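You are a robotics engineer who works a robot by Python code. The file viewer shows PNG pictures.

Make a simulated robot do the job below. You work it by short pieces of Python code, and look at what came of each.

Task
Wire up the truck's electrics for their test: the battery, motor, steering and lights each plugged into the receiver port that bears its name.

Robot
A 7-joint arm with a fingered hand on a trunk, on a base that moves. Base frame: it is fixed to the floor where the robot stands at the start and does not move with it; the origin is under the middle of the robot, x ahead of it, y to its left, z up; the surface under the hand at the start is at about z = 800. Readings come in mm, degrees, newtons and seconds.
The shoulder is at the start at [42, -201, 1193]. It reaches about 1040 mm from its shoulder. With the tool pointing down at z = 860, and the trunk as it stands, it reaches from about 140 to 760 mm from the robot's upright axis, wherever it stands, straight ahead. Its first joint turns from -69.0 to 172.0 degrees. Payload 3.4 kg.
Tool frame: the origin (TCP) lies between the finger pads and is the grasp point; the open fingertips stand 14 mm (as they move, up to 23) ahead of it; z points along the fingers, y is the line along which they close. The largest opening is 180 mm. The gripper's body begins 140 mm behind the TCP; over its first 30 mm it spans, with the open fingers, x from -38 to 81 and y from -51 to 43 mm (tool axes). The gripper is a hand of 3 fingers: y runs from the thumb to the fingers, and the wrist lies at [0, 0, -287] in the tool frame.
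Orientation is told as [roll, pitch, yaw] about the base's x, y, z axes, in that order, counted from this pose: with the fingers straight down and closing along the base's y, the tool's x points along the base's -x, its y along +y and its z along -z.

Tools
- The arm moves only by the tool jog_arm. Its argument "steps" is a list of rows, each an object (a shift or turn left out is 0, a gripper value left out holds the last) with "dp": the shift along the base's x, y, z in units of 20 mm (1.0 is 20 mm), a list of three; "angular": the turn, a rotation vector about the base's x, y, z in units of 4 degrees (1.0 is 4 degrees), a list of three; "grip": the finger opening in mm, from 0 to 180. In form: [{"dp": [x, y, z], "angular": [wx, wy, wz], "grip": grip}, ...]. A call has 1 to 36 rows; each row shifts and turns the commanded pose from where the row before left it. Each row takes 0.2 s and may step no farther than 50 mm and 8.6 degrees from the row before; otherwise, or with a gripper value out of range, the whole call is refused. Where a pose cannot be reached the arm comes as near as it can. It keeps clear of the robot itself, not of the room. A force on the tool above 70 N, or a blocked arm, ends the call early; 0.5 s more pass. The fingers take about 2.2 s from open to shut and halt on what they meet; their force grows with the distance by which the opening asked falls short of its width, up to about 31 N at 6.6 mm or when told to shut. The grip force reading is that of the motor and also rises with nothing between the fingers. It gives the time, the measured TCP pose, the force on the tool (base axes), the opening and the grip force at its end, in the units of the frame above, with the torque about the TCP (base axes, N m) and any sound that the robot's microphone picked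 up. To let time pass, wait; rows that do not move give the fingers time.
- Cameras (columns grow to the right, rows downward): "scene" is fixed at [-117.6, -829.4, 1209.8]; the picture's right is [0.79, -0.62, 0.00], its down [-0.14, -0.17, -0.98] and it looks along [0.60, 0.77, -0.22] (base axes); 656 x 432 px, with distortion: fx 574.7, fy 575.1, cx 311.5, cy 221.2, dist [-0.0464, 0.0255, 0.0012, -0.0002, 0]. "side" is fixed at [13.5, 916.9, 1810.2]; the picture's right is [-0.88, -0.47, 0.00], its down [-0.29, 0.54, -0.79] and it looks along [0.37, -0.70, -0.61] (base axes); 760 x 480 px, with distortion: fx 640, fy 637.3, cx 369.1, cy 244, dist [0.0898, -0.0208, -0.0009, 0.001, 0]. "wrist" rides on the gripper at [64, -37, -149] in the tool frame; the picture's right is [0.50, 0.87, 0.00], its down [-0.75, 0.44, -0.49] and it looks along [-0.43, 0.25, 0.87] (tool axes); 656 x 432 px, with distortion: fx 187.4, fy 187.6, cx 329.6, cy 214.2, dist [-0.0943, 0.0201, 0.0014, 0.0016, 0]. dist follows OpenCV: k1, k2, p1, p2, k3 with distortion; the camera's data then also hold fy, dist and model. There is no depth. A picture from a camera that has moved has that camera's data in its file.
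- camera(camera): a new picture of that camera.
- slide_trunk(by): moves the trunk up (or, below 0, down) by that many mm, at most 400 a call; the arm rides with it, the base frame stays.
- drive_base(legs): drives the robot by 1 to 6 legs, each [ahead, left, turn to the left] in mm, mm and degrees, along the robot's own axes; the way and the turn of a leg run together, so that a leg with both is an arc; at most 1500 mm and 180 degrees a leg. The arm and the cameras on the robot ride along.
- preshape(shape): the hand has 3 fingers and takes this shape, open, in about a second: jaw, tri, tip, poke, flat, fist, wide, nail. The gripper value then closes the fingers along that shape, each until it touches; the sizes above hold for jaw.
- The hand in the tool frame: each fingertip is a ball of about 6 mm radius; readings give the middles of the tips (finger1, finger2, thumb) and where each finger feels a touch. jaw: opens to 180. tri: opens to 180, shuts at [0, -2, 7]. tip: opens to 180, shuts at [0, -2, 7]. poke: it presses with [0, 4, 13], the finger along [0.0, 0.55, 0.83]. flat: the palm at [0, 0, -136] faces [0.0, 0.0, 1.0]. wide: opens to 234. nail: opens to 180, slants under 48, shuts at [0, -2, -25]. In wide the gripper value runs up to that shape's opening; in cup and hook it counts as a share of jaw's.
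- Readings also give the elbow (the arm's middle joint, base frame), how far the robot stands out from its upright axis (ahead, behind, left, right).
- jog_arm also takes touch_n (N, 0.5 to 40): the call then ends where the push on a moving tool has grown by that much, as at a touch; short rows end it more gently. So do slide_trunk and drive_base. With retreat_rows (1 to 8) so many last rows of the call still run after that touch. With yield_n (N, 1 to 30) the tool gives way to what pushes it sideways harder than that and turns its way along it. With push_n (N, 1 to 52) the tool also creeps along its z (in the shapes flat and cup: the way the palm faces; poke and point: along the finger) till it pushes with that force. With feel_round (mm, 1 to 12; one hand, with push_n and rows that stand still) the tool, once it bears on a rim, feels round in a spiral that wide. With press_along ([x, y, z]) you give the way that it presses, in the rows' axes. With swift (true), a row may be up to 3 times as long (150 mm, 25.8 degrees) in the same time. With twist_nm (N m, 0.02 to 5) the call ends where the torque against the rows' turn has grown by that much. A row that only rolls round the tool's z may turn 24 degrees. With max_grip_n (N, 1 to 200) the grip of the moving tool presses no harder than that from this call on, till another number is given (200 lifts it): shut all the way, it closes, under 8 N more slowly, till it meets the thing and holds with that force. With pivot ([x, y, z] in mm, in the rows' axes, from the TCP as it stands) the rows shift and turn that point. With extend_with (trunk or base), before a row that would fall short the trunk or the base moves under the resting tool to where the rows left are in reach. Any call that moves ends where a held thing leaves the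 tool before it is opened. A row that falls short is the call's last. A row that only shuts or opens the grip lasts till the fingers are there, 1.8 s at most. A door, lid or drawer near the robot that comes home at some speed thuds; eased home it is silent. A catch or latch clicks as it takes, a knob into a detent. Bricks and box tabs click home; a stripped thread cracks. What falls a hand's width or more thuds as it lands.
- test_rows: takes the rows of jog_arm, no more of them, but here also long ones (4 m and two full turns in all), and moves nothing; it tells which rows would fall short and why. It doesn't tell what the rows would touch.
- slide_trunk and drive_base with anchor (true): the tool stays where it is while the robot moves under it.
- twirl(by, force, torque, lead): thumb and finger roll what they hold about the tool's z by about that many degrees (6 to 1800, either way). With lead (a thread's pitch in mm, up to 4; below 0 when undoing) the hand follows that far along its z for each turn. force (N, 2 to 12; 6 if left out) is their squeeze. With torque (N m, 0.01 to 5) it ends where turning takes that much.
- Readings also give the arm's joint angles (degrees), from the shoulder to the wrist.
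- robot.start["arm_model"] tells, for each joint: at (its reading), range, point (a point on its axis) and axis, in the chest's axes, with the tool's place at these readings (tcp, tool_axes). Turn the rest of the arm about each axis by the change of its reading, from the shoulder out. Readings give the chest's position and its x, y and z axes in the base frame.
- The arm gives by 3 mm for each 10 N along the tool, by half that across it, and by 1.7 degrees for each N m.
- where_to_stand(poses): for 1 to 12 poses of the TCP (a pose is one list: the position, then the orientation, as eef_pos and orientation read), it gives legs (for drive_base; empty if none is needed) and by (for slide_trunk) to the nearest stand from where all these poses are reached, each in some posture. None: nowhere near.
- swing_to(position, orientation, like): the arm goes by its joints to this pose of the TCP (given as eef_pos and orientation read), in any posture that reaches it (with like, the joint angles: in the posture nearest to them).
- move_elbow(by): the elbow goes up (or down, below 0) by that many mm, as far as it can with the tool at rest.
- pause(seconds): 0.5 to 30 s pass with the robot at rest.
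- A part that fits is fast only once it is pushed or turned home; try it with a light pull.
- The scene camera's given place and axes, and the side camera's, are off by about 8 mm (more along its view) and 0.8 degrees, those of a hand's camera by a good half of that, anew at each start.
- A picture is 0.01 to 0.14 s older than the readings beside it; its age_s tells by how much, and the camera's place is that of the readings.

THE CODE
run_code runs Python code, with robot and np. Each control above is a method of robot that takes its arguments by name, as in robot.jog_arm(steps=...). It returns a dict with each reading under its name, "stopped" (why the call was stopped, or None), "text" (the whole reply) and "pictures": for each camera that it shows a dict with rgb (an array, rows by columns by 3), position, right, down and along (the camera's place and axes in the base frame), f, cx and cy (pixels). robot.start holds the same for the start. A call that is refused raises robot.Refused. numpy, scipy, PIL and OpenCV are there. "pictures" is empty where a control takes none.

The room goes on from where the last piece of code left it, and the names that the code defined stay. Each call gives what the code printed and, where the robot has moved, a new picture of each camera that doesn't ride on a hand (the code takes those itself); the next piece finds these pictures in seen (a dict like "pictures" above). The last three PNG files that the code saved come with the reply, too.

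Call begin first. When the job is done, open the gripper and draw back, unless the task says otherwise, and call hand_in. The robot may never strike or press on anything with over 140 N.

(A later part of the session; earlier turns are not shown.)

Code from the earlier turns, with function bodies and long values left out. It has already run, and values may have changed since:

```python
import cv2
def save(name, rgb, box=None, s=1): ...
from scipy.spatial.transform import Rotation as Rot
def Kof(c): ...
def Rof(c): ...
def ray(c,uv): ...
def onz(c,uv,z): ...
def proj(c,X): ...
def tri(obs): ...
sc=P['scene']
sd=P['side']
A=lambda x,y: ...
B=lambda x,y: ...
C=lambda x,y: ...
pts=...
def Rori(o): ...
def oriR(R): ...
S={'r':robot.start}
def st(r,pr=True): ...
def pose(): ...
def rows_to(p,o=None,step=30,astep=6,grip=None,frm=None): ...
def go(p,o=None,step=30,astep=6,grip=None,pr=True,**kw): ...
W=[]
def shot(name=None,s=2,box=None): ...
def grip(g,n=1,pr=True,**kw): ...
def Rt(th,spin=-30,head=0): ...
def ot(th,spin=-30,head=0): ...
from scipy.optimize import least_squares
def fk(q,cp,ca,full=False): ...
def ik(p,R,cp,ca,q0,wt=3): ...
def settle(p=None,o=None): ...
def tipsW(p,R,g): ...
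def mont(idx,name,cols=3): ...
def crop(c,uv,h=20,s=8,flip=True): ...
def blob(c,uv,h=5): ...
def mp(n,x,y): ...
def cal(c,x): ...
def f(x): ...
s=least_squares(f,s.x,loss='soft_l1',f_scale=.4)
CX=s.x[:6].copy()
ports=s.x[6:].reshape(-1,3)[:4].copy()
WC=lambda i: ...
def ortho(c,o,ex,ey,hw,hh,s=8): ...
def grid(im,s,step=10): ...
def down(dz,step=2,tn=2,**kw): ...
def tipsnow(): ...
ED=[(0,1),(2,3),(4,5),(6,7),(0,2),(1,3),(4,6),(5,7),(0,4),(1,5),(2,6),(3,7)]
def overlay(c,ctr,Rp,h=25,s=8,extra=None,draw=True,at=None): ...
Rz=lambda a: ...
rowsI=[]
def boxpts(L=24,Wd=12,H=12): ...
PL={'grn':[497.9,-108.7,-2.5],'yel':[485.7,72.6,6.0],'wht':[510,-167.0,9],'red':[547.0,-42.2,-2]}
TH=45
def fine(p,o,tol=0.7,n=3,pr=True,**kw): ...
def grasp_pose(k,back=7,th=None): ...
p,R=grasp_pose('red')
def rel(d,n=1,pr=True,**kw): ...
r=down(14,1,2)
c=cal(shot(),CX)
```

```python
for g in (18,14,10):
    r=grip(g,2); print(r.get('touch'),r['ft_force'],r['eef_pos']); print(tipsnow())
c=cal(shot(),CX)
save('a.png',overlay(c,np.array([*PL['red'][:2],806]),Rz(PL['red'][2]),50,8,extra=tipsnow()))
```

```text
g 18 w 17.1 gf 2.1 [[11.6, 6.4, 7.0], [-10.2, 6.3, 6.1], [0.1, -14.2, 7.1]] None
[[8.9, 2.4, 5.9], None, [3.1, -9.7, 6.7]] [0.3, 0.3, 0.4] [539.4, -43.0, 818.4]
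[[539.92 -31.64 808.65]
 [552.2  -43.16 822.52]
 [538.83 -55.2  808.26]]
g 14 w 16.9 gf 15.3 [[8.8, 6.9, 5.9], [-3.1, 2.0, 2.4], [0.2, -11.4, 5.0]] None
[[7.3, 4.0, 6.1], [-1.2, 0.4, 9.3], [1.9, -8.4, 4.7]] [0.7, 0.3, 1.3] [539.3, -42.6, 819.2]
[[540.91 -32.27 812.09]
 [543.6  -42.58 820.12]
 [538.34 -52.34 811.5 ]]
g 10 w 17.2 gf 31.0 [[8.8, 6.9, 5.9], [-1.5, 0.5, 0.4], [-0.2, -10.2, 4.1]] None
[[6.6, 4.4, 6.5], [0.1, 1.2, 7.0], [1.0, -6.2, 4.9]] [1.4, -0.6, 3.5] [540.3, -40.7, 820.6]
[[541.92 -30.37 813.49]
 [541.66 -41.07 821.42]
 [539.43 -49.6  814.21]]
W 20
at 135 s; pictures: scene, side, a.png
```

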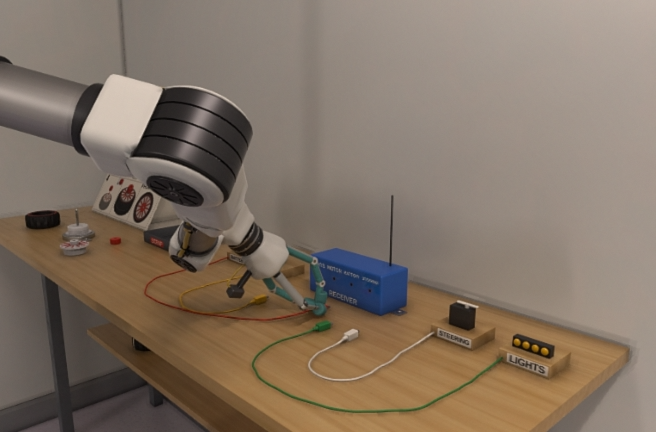

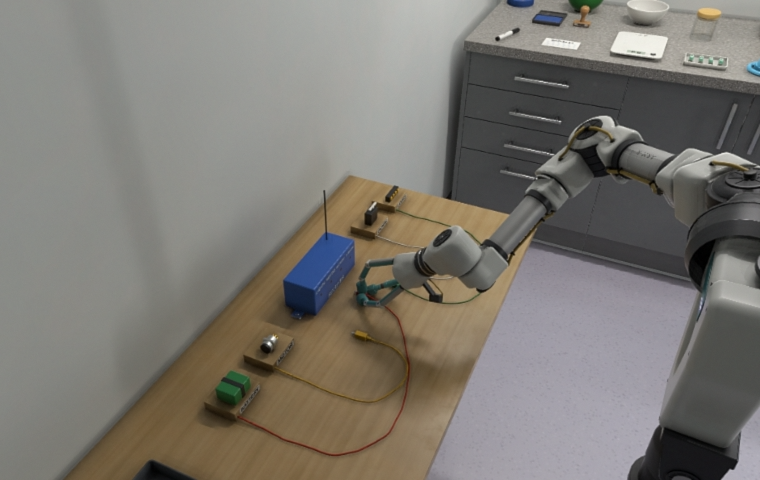

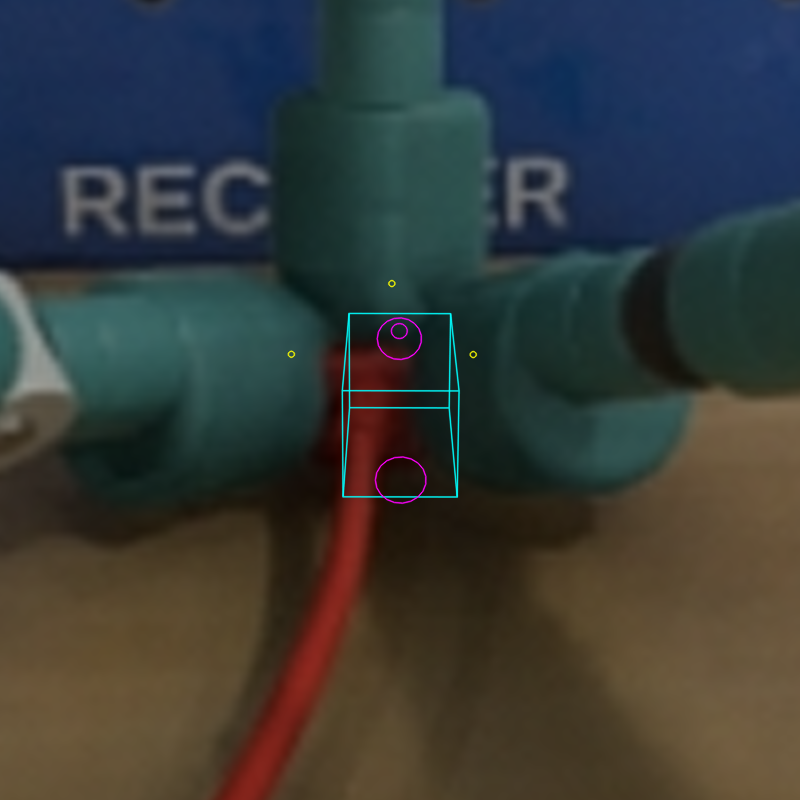

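```python
def fix(name,X=None,h=30,s=10):
    X=pose()[0] if X is None else X
    ims=[]
    for n in('scene','side'):
        c=robot.camera(camera=n)['pictures'][n]; ims.append(crop(c,proj(c,X)[0]+({'scene':[-4,-4],'side':[2,-2]}[n]),h,s,False))
    save(name,np.hstack(ims))
r=rel([0,0,24],8); print(r.get('touch'),r['fingertips']); settle()
c=cal(shot(),CX)
save('a.png',overlay(c,pose()[0]+[0,0,-8],np.eye(3),40,10,extra=tipsnow(),draw=False))
fix('b.png')
```

```text
pos [539.4, -40.2, 841.9] ori [26.5, -37.6, -41.4] F [-0.6, 0.3, -0.3] T [-0.02, -0.02, 0.0] w 16.0 gf 20.8 stop None
[[7.9, 4.8, 5.8], [1.5, -0.5, 6.8], [0.8, -7.3, 5.0]] [[8.9, 5.5, 6.7], [-0.5, 0.3, 2.0], [-0.5, -9.9, 5.0]]
W 21
at 138 s; pictures: scene, side, a.png, b.png
```

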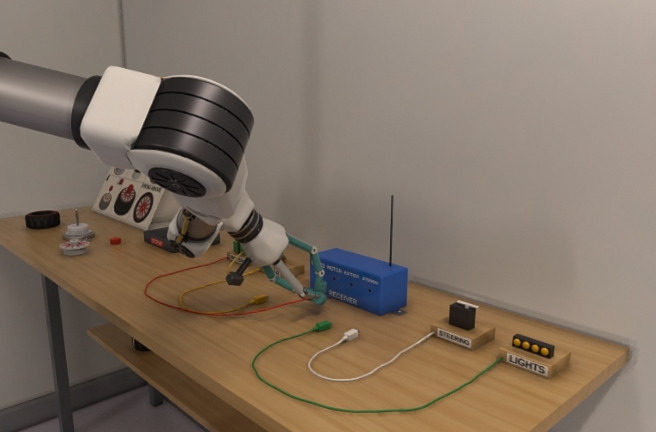

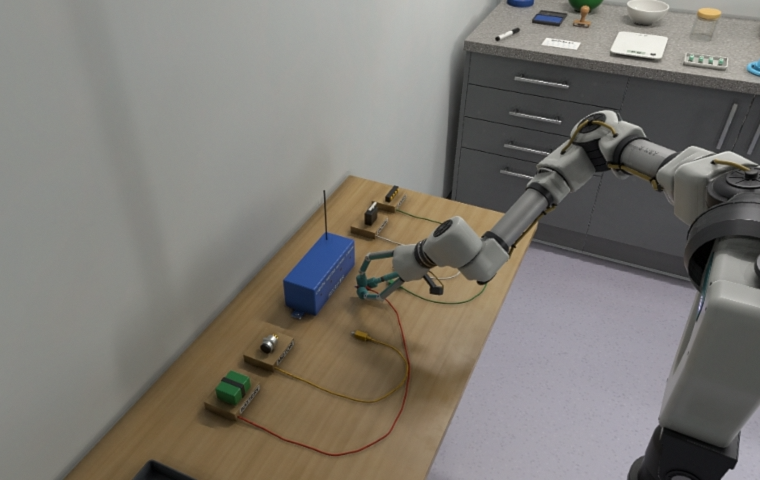

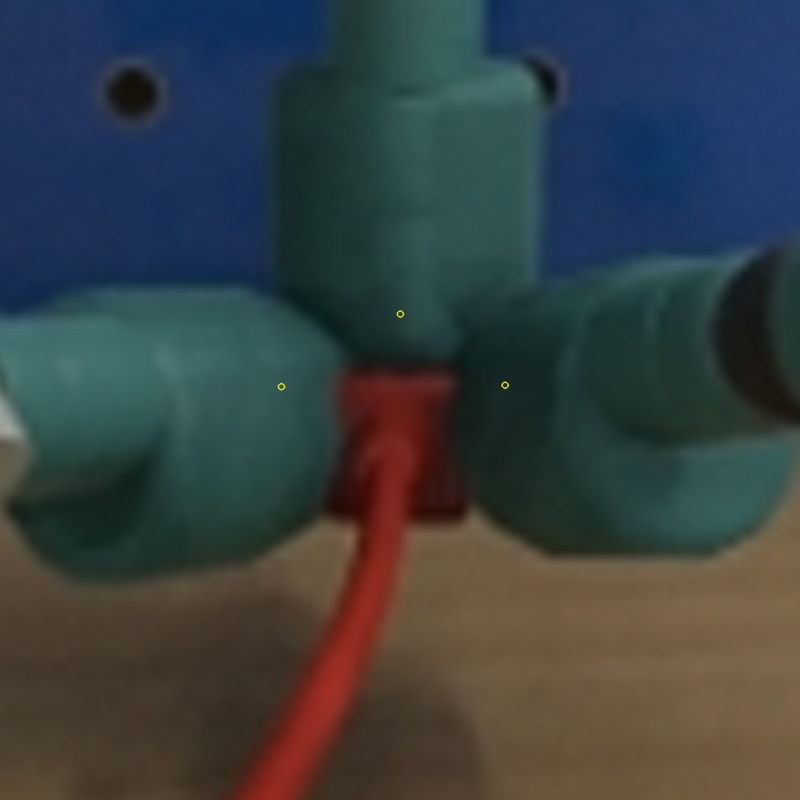

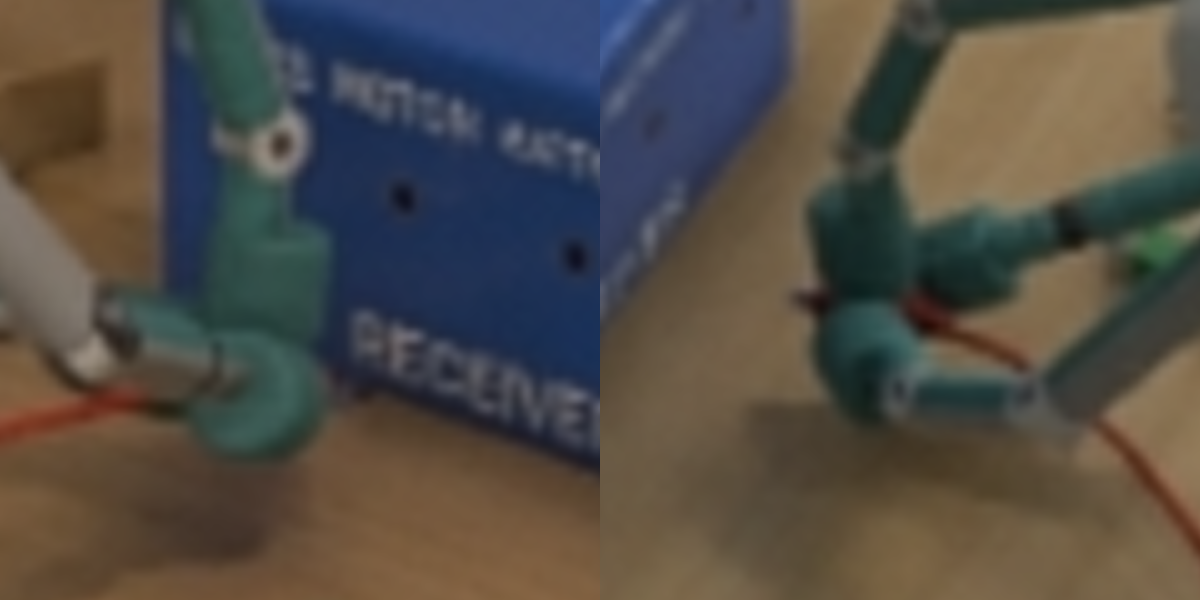

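```python
r=grip(0,2); print(r.get('touch'))
go([535,-50,856],ot(57,-30,3.2),step=5,astep=2); settle(); print(S['r']['fingertips'],S['r'].get('touch'),S['r']['grasp_force'])
ANT=s.x[6:].reshape(-1,3)[4].copy()
FX={}
for n,c,F_ in(('scene',sc,A),('side',sd,B)):
    j=0 if n=='scene' else 1
    X=list(ports)+[ANT]+[[*PL[k][:2],806] for k in('yel','red','grn','wht')]
    U=[blob(c,pts[k][j],2) for k in('p1','p2','p3','p4')]+[pts['ant'][j]]+[pts[k][j] for k in('yel','red','grn','wht')]
    wt=np.array([1]*4+[.4]*5)[:,None]
    ss=least_squares(lambda x:np.r_[((proj(cal(c,x),X)-U)*wt).ravel(),x[:3]/10*.3,x[3:]/.8*.3],np.zeros(6))
    FX[n]=ss.x; print(n,ss.x,ss.fun[:-6])
def fcam(n): return cal(robot.camera(camera=n)['pictures'][n],FX[n])
c=cal(shot(),CX); cs=fcam('scene'); cd=fcam('side')
X=pose()[0]+[8,0,-8]
save('a.png',overlay(c,pose()[0]+[0,0,-8],np.eye(3),25,16,extra=tipsnow(),draw=False))
save('b.png',np.hstack([overlay(cc,X,np.eye(3),22,16,extra=tipsnow(),draw=False)[::-1,::-1] for cc in(cs,cd)]))
```

```text
g 0 w 16.0 gf 21.8 [[8.8, 6.5, 6.0], [-0.5, 0.3, 2.0], [-0.5, -9.9, 5.0]] None
[[7.8, 3.8, 6.4], [1.5, 0.2, 6.8], [0.7, -6.4, 5.4]]
pos [535.2, -50.6, 856.4] ori [37.4, -46.6, -43.1] F [-0.2, -0.3, -0.3] T [0.0, 0.01, -0.06] w 15.9 gf 21.9 stop None
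[[8.8, 6.5, 6.0], [0.1, 0.6, 2.5], [-0.5, -9.9, 5.0]] [[6.8, 4.0, 5.5], [2.0, 1.3, 7.0], [0.9, -7.8, 5.3]] 21.6
scene [ 1.12 -6.27 -6.2   0.41 -1.08 -0.39] [-0.    0.02  0.08  0.14  0.16  0.03  0.05 -0.15  0.    0.03 -0.31 -0.03 -0.07  0.06 -0.09 -0.01 -0.23 -0.12]
side [-14.92 -20.35  -9.9    1.04  -0.35  -1.44] [-2.44 -2.18  2.75  2.55 -3.36 -3.1   1.39  1.68 -0.16  1.49  1.84  0.44  1.2   0.44  0.85  0.03  0.43  0.23]
W 22
at 142 s; pictures: scene, side, a.png, b.png
```

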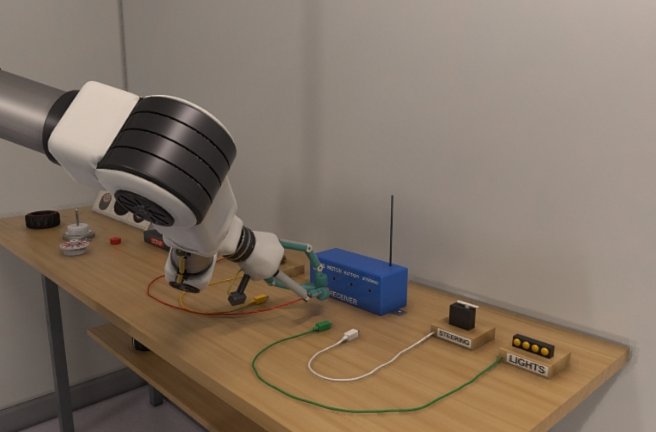

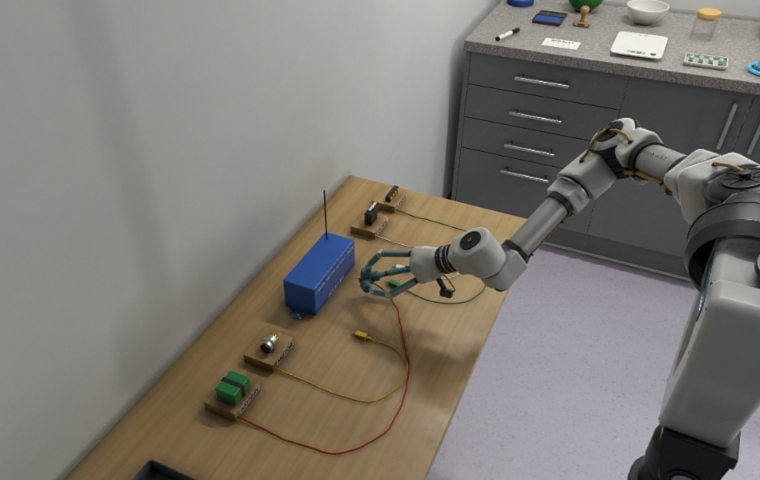

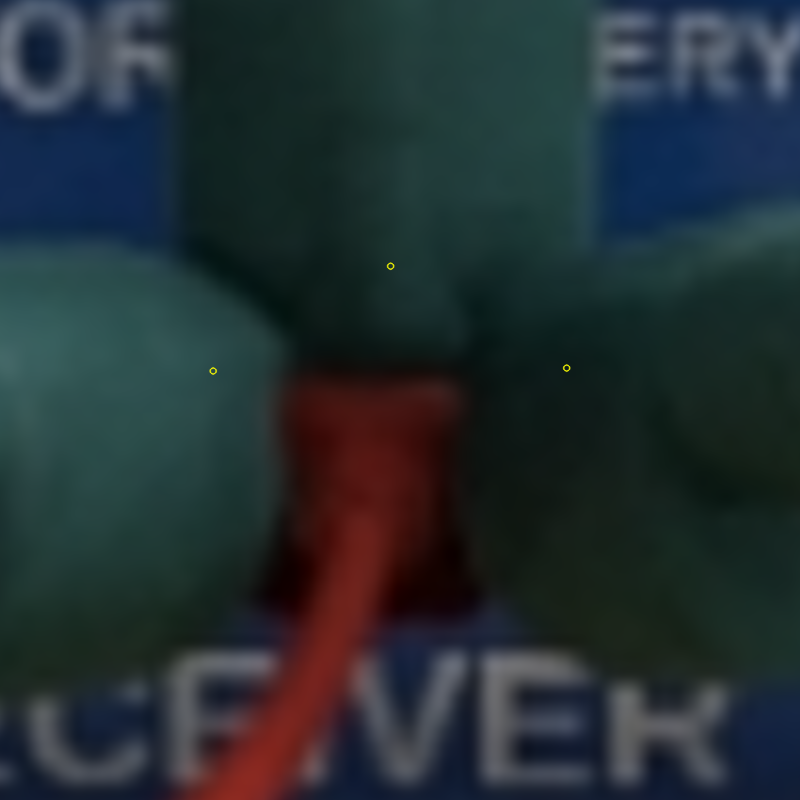

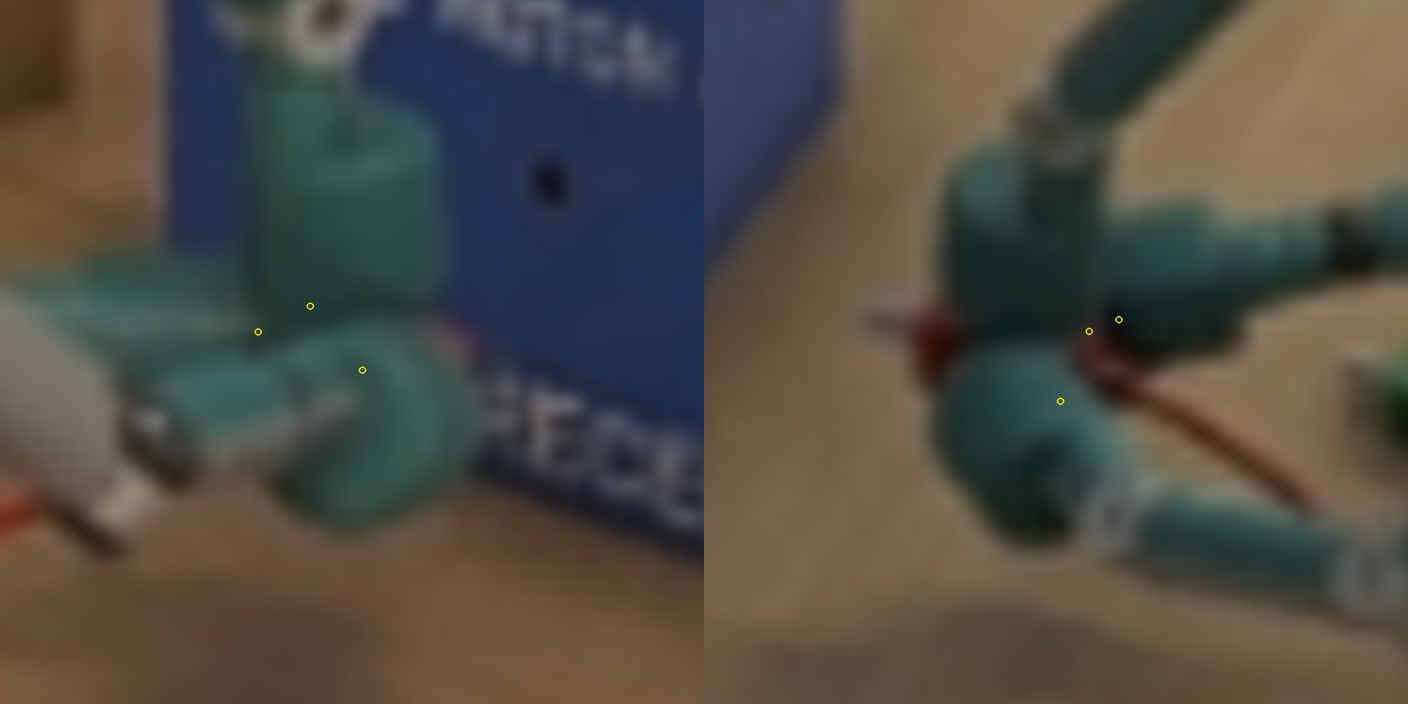

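```python
c_=sd;j=1
X=list(ports)+[ANT]+[[*PL[k][:2],806] for k in('yel','red','grn','wht')]
U=[pts[k][j] for k in('p1','p2','p3','p4')]+[pts['ant'][j]]+[pts[k][j] for k in('yel','red','grn','wht')]
ss=least_squares(lambda x:np.r_[((proj(cal(c_,x),X)-U)*.5).ravel(),x[:3]/10*.3,x[3:]/.8*.3],np.zeros(6))
FX['side']=ss.x; print(ss.x,ss.fun[:-6]*2)
cd=fcam('side')
def unc(c,at,xy,h,s,flip):
    u0=proj(c,at)[0]; xy=np.array(xy,float)
    if flip: xy=2*h*s-1-xy
    return u0-h+(xy+.5)/s
cd_old=cal(robot.camera(camera='side')['pictures']['side'],np.array([-14.92,-20.35,-9.9,1.04,-0.35,-1.44]))
Xc=pose()[0]+[8,0,-8]
utip=unc(cd_old,Xc,(866-704,317),22,16,False); urel=unc(cd_old,Xc,(1132-704,388),22,16,False)
at_=pose()[0]+[0,0,-8]
ubl=unc(c,at_,(258,612),25,16,True);ubr=unc(c,at_,(484,614),25,16,True);utop=unc(c,at_,(372,385),25,16,True);urw=unc(c,at_,(368,515),25,16,True)
def Rpl(x): return Rot.from_euler('ZYX',x,degrees=True).as_matrix()
def fp(x):
    Rp=Rpl(x[3:]);T=lambda v:x[:3]+Rp@np.array(v,float)
    return np.r_[proj(cd,T([22,0,0]))[0]-utip,.5*(proj(cd,T([-20,0,0]))[0]-urel),3*(proj(c,T([-12,5.7,-5.7]))[0]-ubl),3*(proj(c,T([-12,-5.7,-5.7]))[0]-ubr),3*(proj(c,T([-11.7,0,5.7]))[0]-utop),2*(proj(c,T([-20,0,0]))[0]-urw)]
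sp=least_squares(fp,np.r_[Xc,3,0,0]);print(sp.x,sp.fun)
print(tipsnow(),(tipsnow()-sp.x[:3])@Rpl(sp.x[3:]))
save('a.png',np.hstack([overlay(c,sp.x[:3],Rpl(sp.x[3:]),20,14,extra=tipsnow())]+[overlay(cc,sp.x[:3],Rpl(sp.x[3:]),20,14,extra=tipsnow())[::-1,::-1] for cc in(cs,cd)]))
```

```text
[-0.57 -1.64  1.5   0.47  0.14  0.43] [-0.32 -0.08 -0.05  0.27 -0.04 -0.02 -0.21 -0.15 -0.11  0.09  0.17 -0.33  0.38 -0.21  0.26 -0.16 -0.08  0.63]
[543.31 -48.87 842.71   2.72   4.93  -0.18] [ 0.65  0.82  0.24  0.25 -0.48  0.47  0.45  0.54 -0.09 -0.71  0.12 -0.29]
[[537.07 -40.44 849.45]
 [537.18 -49.91 855.22]
 [537.24 -59.32 849.9 ]] [[ -6.4    8.7    6.25]
 [ -7.23  -0.78  11.93]
 [ -7.16 -10.16   6.57]]
at 142 s; pictures: a.png
```

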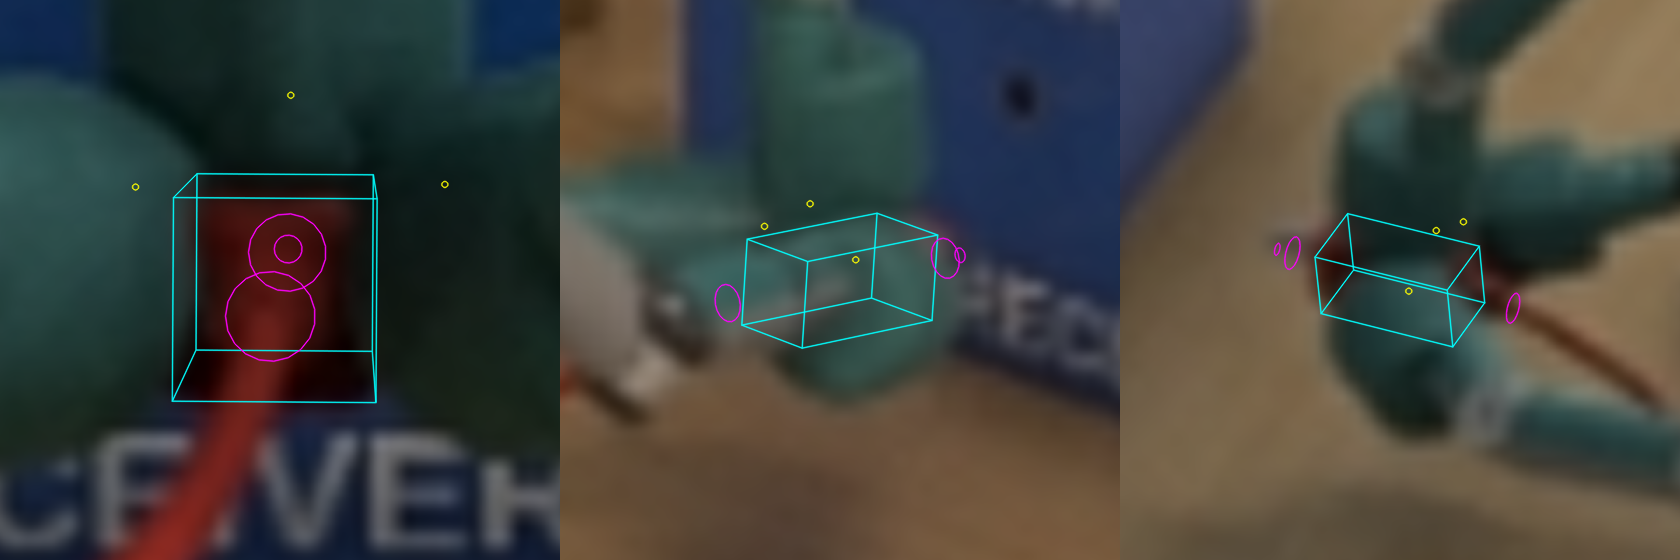

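```python
p_,R_=pose()
Hc=R_.T@(sp.x[:3]-p_); HR=R_.T@Rpl(sp.x[3:])
def plug_now():
    p,R=pose(); return p+R@Hc,R@HR
V=[]
for pp,hd in(([505,-50,862],-25),([515,-40,862],20)):
    go(pp,ot(57,-30,hd),step=8,astep=3); settle()
    V.append((pose(),fcam('scene'),fcam('side'),cal(shot(),CX),plug_now()))
    print(S['r']['grasp_force'],S['r']['fingertips'])
save('a.png',np.vstack([np.hstack([overlay(cc,*v[4],20,12,draw=d)[::-1,::-1] for cc in v[1:3] for d in(False,True)]) for v in V]))
```

```text
pos [506.2, -50.1, 862.8] ori [37.8, -46.8, -71.7] F [-0.3, 0.4, -0.4] T [0.01, -0.03, 0.0] w 16.0 gf 21.8 stop None
W 23
21.8 [[8.7, 6.6, 4.5], [-0.5, 0.6, 2.4], [-0.5, -9.9, 5.0]]
pos [513.7, -40.9, 863.1] ori [37.5, -46.3, -26.6] F [0.3, -0.3, -0.2] T [0.01, -0.02, 0.04] w 16.0 gf 22.8 stop None
W 24
23.4 [[8.7, 6.6, 4.5], [0.8, 0.4, 2.9], [-0.5, -9.9, 5.0]]
at 149 s; pictures: scene, side, a.png
```

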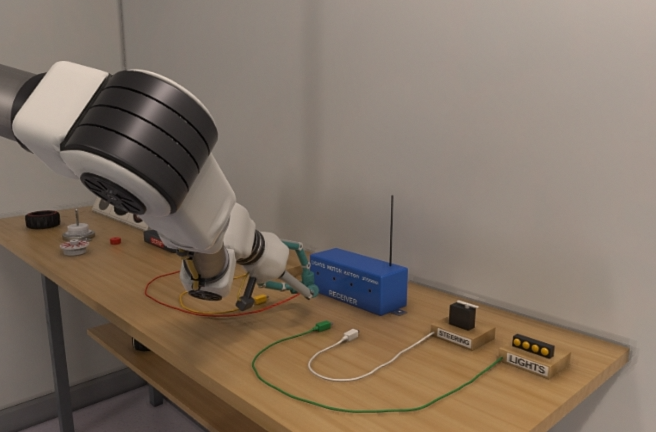

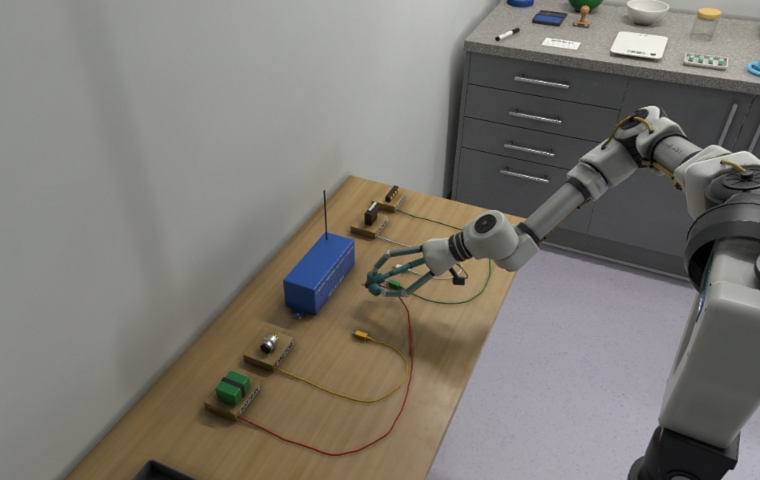

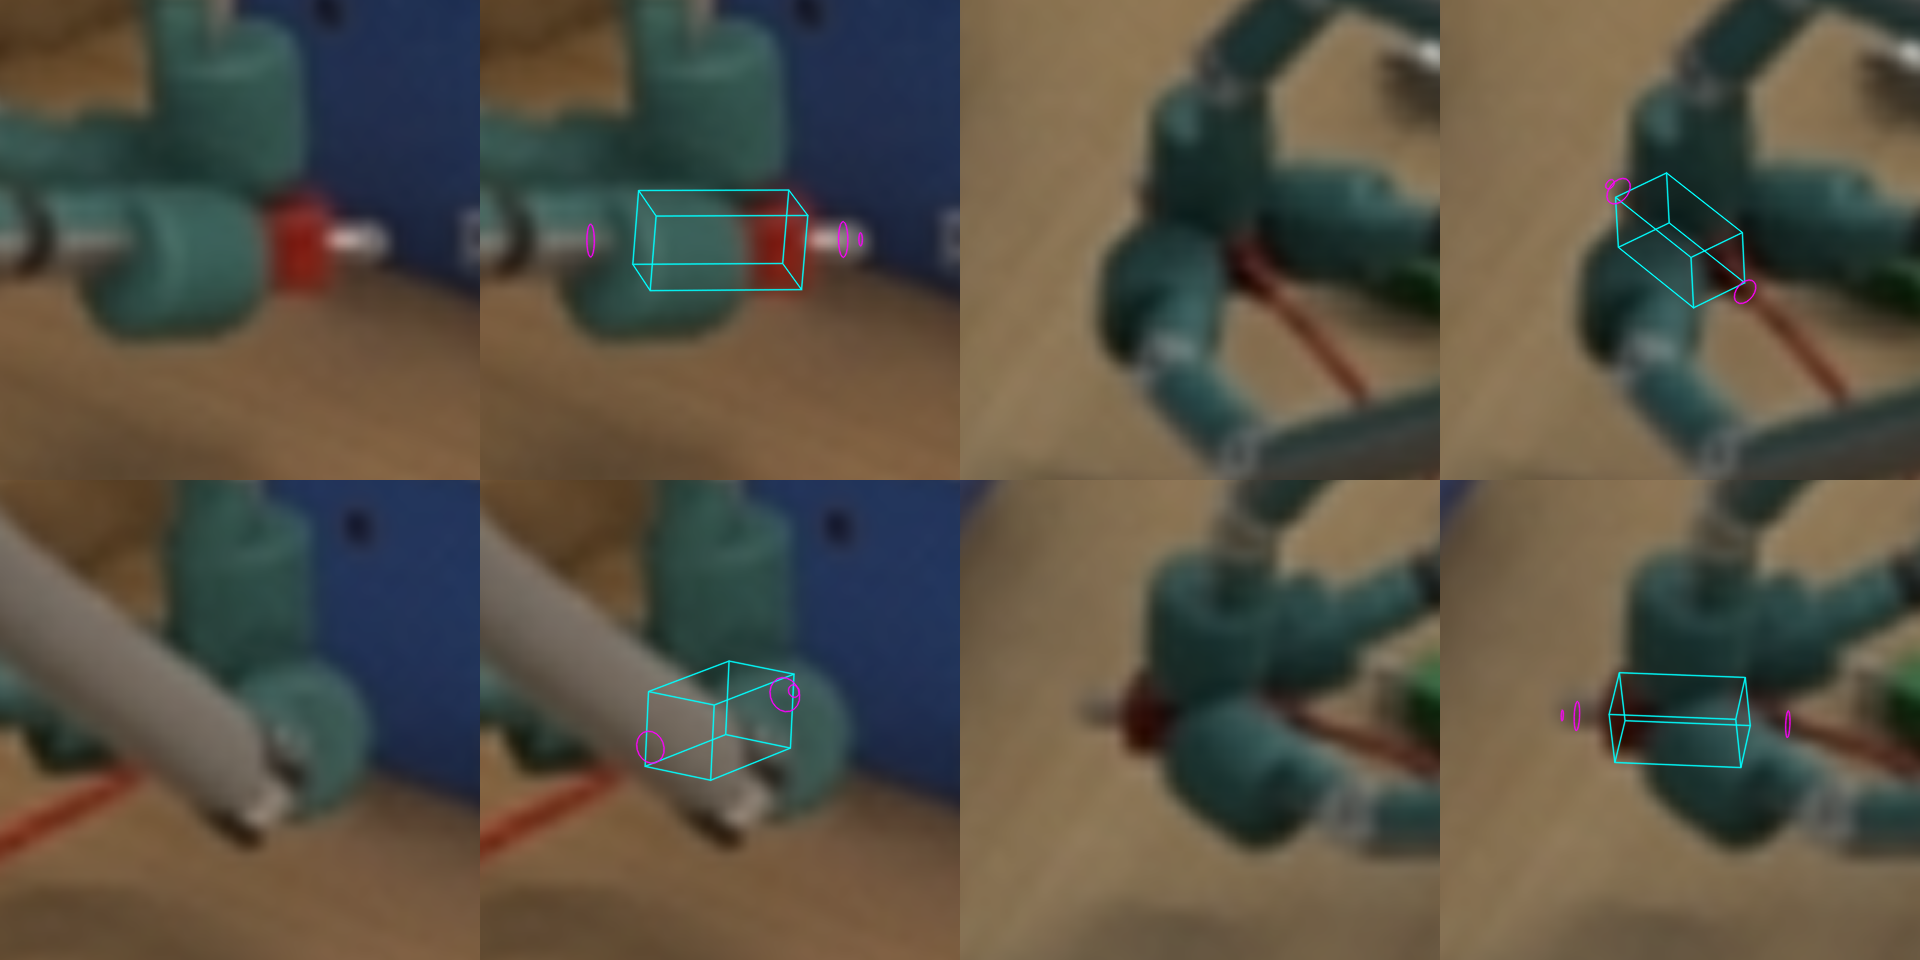

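```python
HD=3.15; NRM=Rz(HD)[:,0]; LAT=Rz(HD)[:,1]; RF=Rz(HD)
pc=ports.mean(0); PORT={k:pc+LAT*d for k,d in zip(('grn','yel','red','wht'),(72,24,-24,-72))}
def seeports(c,skip=()):
    o=[]
    for k,X in PORT.items():
        if k in skip: continue
        u=proj(c,X)[0]
        if not(15<u[0]<640 and 15<u[1]<417): continue
        b=blob(c,u,5); i,j=np.round(b).astype(int)
        ring=np.array([c['rgb'][j+int(round(5.5*np.sin(t))),i+int(round(5.5*np.cos(t)))] for t in np.linspace(0,6.28,16)],float)
        if np.linalg.norm(b-u)<3.5 and np.all(ring[:,2]>ring[:,1]*1.2) and c['rgb'][j,i][2]<.6*np.median(ring[:,2]): o.append((k,X,b))
    return o
def moved(c,x):
    d=dict(c);Q=Rot.from_rotvec(np.radians(x[3:])).as_matrix()
    d['tcp']=c['tcp']+x[:3];d['R']=Q@c['R'];d['position']=d['tcp']+Q@(c['position']-c['tcp'])
    for n in('right','down','along'): d[n]=Q@c[n]
    return d
def refine(c,skip=(),pr=True):
    o=seeports(c,skip)
    if not o: print('no ports'); return c
    ss=least_squares(lambda x:np.r_[np.concatenate([(proj(moved(c,x),X)[0]-b)/.15 for k,X,b in o]),x[:3]/.7,x[3:]/.15],np.zeros(6))
    if pr: print('ports',[k for k,_,_ in o],'corr',ss.x,'res',ss.fun[:-6]*.15)
    return moved(c,ss.x)
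cr=[refine(cal(W[i],CX)) for i in(22,23,24)]
# joint fit of plug-in-hand
utipS=unc(V[0][1],V[0][4][0],(387,241),20,12,False); ufrS=unc(V[0][1],V[0][4][0],(318,241),20,12,False)
utipD=unc(V[1][2],V[1][4][0],(1082-960,711-480),20,12,False)
def fh(x):
    Rp=HR@Rot.from_rotvec(np.radians(x[3:])).as_matrix()
    T=lambda cc,v:cc['tcp']+cc['R']@(x[:3]+Rp@np.array(v,float))
    a=cr[0]
    return np.r_[proj(cd,T(a,[22,0,0]))[0]-utip,.5*(proj(cd,T(a,[-20,0,0]))[0]-urel),2*(proj(a,T(a,[-12,5.7,-5.7]))[0]-ubl),2*(proj(a,T(a,[-12,-5.7,-5.7]))[0]-ubr),2*(proj(a,T(a,[-11.7,0,5.7]))[0]-utop),1.5*(proj(a,T(a,[-20,0,0]))[0]-urw),
      2*(proj(cs,T(cr[1],[22,0,0]))[0]-utipS),2*(proj(cs,T(cr[1],[12,0,0]))[0]-ufrS),proj(cd,T(cr[2],[22,0,0]))[0]-utipD]
sh=least_squares(fh,np.r_[Hc,0,0,0]); print(sh.x-np.r_[Hc,0,0,0],sh.fun)
Hc=sh.x[:3]; HR=HR@Rot.from_rotvec(np.radians(sh.x[3:])).as_matrix()
def aim(k,gap,dy=0,dz=0):
    # tool pose with the plug level along the port normal, tip 'gap' mm before the face
    a=HR[:,0]; Rg=Rt(60,-30,HD); v=Rg@a
    Q=Rot.align_vectors([NRM],[v])[0].as_matrix(); R=Q@Rg
    return PORT[k]-NRM*gap+LAT*dy+[0,0,dz]-R@(Hc+22*a),R
def tiperr(k,c=None):
    p,R=pose() if c is None else (c['tcp'],c['R'])
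    return RF.T@(p+R@(Hc+22*HR[:,0])-PORT[k])
p,R=aim('red',8); print(p,oriR(R),np.degrees(np.arccos(-R[2,2])))
go(p-NRM*25,oriR(R),step=8,astep=3); fine(p,oriR(R),tol=1.2)
c=refine(cal(shot(),CX)); print(tiperr('red'),tiperr('red',c))
def look(k,c,name='a.png'):
    ctr=c['tcp']+c['R']@Hc;Rp=c['R']@HR
    ex=[PORT[k]]
    ims=[overlay(c,ctr,Rp,20,12,extra=ex)]+[overlay(fcam(n),ctr,Rp,20,12,extra=ex,draw=d)[::-1,::-1] for n,d in(('scene',False),('side',False),('side',True))]
    save(name,np.hstack(ims))
look('red',c)
```

```text
no ports
no ports
no ports
[-0.44 -0.06  0.84  0.   -0.07 -1.2 ] [ 0.44  0.57  0.04  0.24 -0.5   0.43  0.3   0.4  -0.15 -0.56  0.34 -0.23 -0.54 -0.04  0.51 -0.06 -0.14  0.13]
[572.6  -61.46 856.9 ] [ 43.   -49.79 -45.78] 61.82654285553348
pos [547.9, -62.5, 856.4] ori [43.0, -49.9, -45.9] F [1.0, -0.1, 0.1] T [0.02, 0.01, 0.03] w 15.9 gf 22.9 stop None
pos [573.2, -61.8, 856.7] ori [43.1, -50.0, -45.8] F [-0.1, -0.6, -0.5] T [0.03, 0.03, 0.0] w 15.9 gf 22.9 stop None
W 25
no ports
[-7.38 -0.37 -0.09] [-7.38 -0.37 -0.09]
at 154 s; pictures: scene, side, a.png
```

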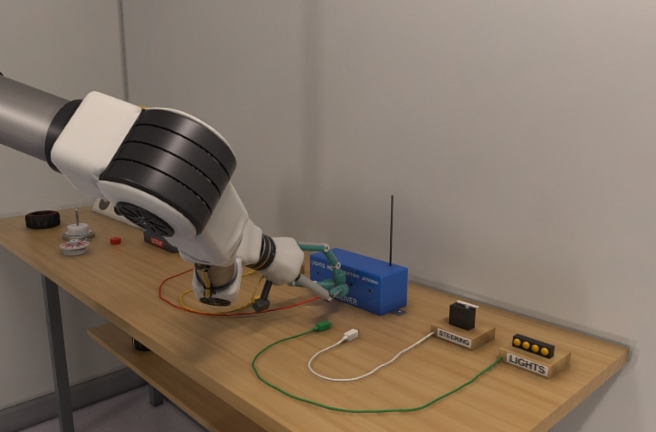

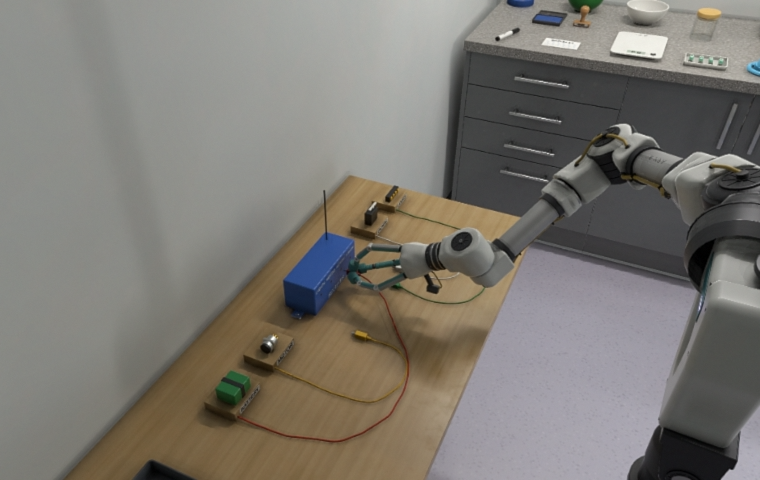

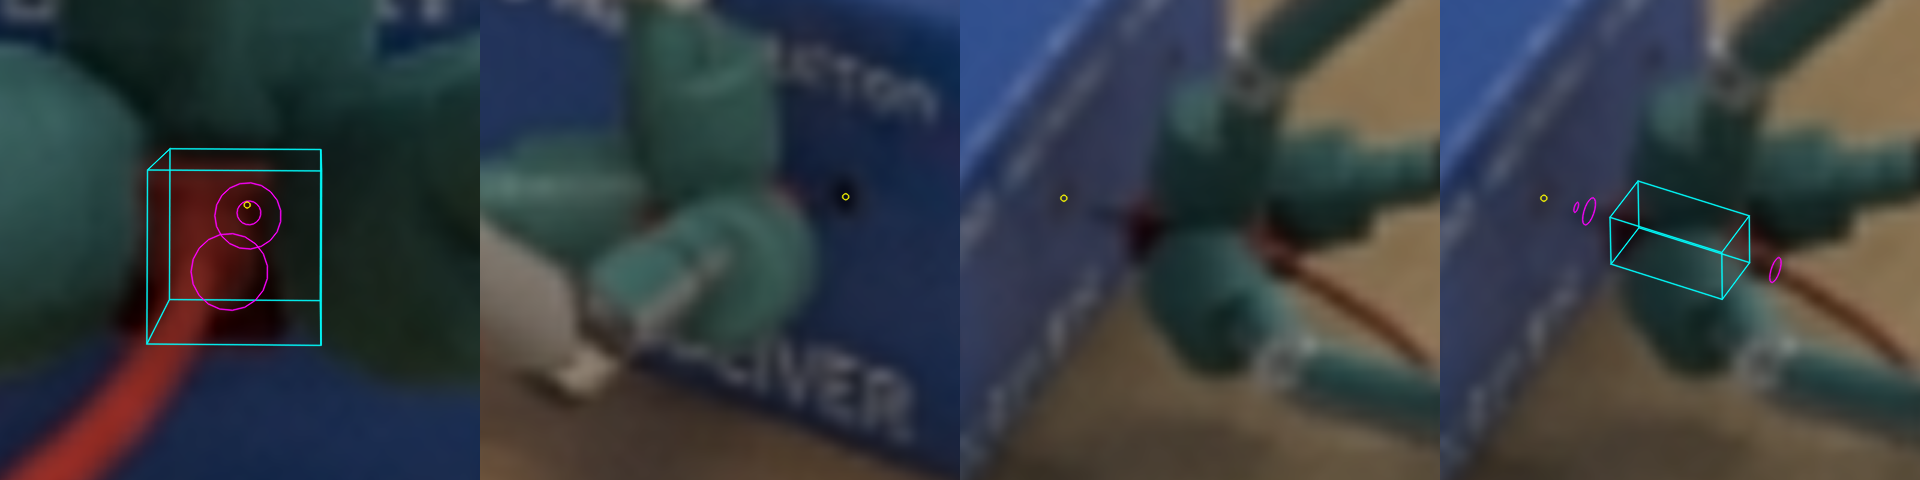

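```python
for i in (19,21,22,23,24,25): print(i,W[i]['R'].T@(W[i]['position']-W[i]['tcp']),W[i]['tips'])
save('a.png',np.hstack([crop(W[i],(329,210),22,10) for i in(21,22,23,24,25)]))
face=lambda c,s=4:ortho(c,pc+[0,0,-4],-LAT,[0,0,-1],105,45,s)
save('b.png',np.vstack([face(WC(i)) for i in(7,22,25)]))
```

```text
19 [  64.04  -36.09 -148.45] [[15.7, 9.2, 7.1], [-15.6, 9.1, 7.0], [0.3, -17.7, 8.9]]
21 [  62.37  -36.87 -148.07] [[8.8, 6.5, 6.0], [-0.5, 0.3, 2.0], [-0.5, -9.9, 5.0]]
22 [  65.03  -37.4  -148.95] [[8.8, 6.5, 6.0], [0.1, 0.6, 2.5], [-0.5, -9.9, 5.0]]
23 [  64.84  -38.58 -148.21] [[8.7, 6.6, 4.5], [-0.5, 0.6, 2.4], [-0.5, -9.9, 5.0]]
24 [  65.42  -36.84 -148.41] [[8.7, 6.6, 4.5], [0.8, 0.4, 2.9], [-0.5, -9.9, 5.0]]
25 [  65.68  -35.48 -148.49] [[8.7, 6.6, 4.5], [0.8, 0.4, 2.9], [-0.5, -9.9, 5.0]]
at 154 s; pictures: b.png
```

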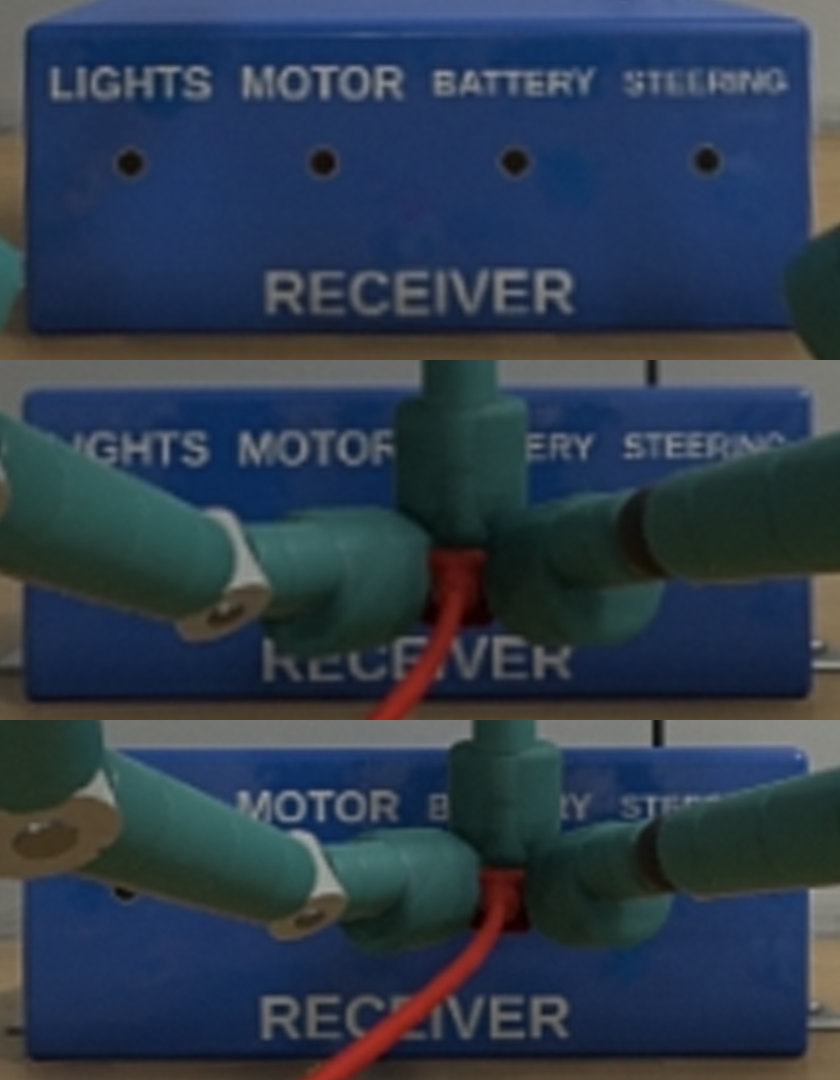

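```python
import itertools
cnt=itertools.count()
_save=save
def save(name,rgb,box=None,s=1): _save('%03d_%s'%(next(cnt),name),rgb,box,s)
CAMT=np.array([64,-37,-149.])
def norm(c):
    # tool pose taken from the picture's own camera data
    d=dict(c); return d
r0=np.array([.5,.866,0]); 
RCT=np.mean([W[i]['R'].T@Rof(W[i]).T for i in range(len(W))],0); RCT=Rot.from_matrix(RCT).as_matrix()
CAMT=np.mean([W[i]['R'].T@(W[i]['position']-W[i]['tcp']) for i in range(len(W))],0); print(CAMT)
def wc(c):
    d=dict(c); d['R']=Rof(c).T@RCT.T; d['tcp']=np.array(c['position'])-d['R']@CAMT
    return cal(d,CX)
SF=2
def facemap(c):
    im=ortho(c,pc+[0,0,-4],-LAT,[0,0,-1],96,36,SF).astype('f4')
    R_,G_,B_=im[...,0],im[...,1],im[...,2]
    occ=(B_<G_*1.03)|(B_<R_*1.03)
    dark=(im.max(2)<30)
    txt=(B_>=G_*.97)&(B_>=R_*.97)&(im.min(2)>60)
    return im,(occ&~dark&~txt)
def hp(g,m):
    m=m.astype('f4'); return (cv2.GaussianBlur(g,(0,0),1.2)-cv2.GaussianBlur(g*m,(0,0),8)/(cv2.GaussianBlur(m,(0,0),8)+1e-4))
ref=refine(wc(W[7])); REF=facemap(ref)[0].mean(2)
def reg(c,pr=True,show=False):
    im,occ=facemap(c)
    occ=cv2.morphologyEx(occ.astype('u1'),cv2.MORPH_OPEN,np.ones((3,3)))
    occ=cv2.morphologyEx(occ,cv2.MORPH_CLOSE,np.ones((21,21)))
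    m=cv2.dilate(occ,np.ones((11,11)))==0
    m[:6]=m[-4:]=False; m[:,:4]=m[:,-4:]=False
    a=hp(REF,m)[m]; a=a/a.std()
    def fr(x):
        b=hp(facemap(moved(c,x))[0].mean(2),m)[m]; b=b/b.std()
        return np.r_[(a-b)*.35,x[:3]/.8,x[3:]/.15]
    x=np.zeros(6); h=np.array([.3,.3,.3,.1,.1,.1])
    for it in range(8):
        f0=fr(x); J=np.array([(fr(x+h*e)-fr(x-h*e))/(2*h@e) for e in np.eye(6)]).T
        wt=np.r_[1/np.sqrt(1+(f0[:-6]/.35/.7)**2),np.ones(6)]
        dx=-np.linalg.lstsq(J*wt[:,None],f0*wt,rcond=None)[0]; x=x+dx
        if np.abs(dx).max()<.02: break
    if pr: print('reg',x,'ncc',round(1-np.mean((fr(x)[:-6]/.35)**2)/2,2),'n',m.sum())
    c2=moved(c,x)
    if show:
        im=facemap(c2)[0]; im[~m]*=.4; save('reg.png',np.vstack([im,np.dstack([REF]*3)*.5+im*.5]).clip(0,255),None,3)
    return c2
cr=[reg(wc(W[i]),show=(i==25)) for i in(22,23,24,25)]
sh=least_squares(fh,np.r_[Hc,0,0,0]); print(sh.x-np.r_[Hc,0,0,0],sh.fun)
Hc=sh.x[:3]; HR=HR@Rot.from_rotvec(np.radians(sh.x[3:])).as_matrix()
print(tiperr('red',cr[3]), RF.T@cr[3]['R']@HR[:,0]*57.3)
look('red',cr[3])
```

```text
[  64.34  -36.83 -148.4 ]
ports ['grn', 'yel', 'red', 'wht'] corr [ 0.19 -0.28 -0.42  0.16  0.03 -0.09] res [-0.09  0.06  0.09  0.02 -0.01  0.01 -0.01 -0.11]
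reg [ 0.85 -0.54  0.67  0.21 -0.02 -0.05] ncc 0.87 n 18304
reg [ 0.18  0.56  0.74  0.08 -0.07 -0.02] ncc 0.9 n 18411
reg [ 0.19 -0.41  0.57  0.07  0.02 -0.1 ] ncc 0.93 n 16838
reg [ 0.23 -1.19  0.67  0.02 -0.02 -0.03] ncc 0.87 n 23098
[-0.72  0.35  0.1   0.    0.44  0.6 ] [ 0.33  0.34  0.03  0.   -0.39  0.32  0.31  0.35 -0.09 -0.54  0.19 -0.12 -0.59  0.    0.5  -0.04 -0.16 -0.04]
[-7.09  0.42  0.72] [57.3   0.62 -0.23]
at 154 s; pictures: 000_reg.png, 001_a.png
```

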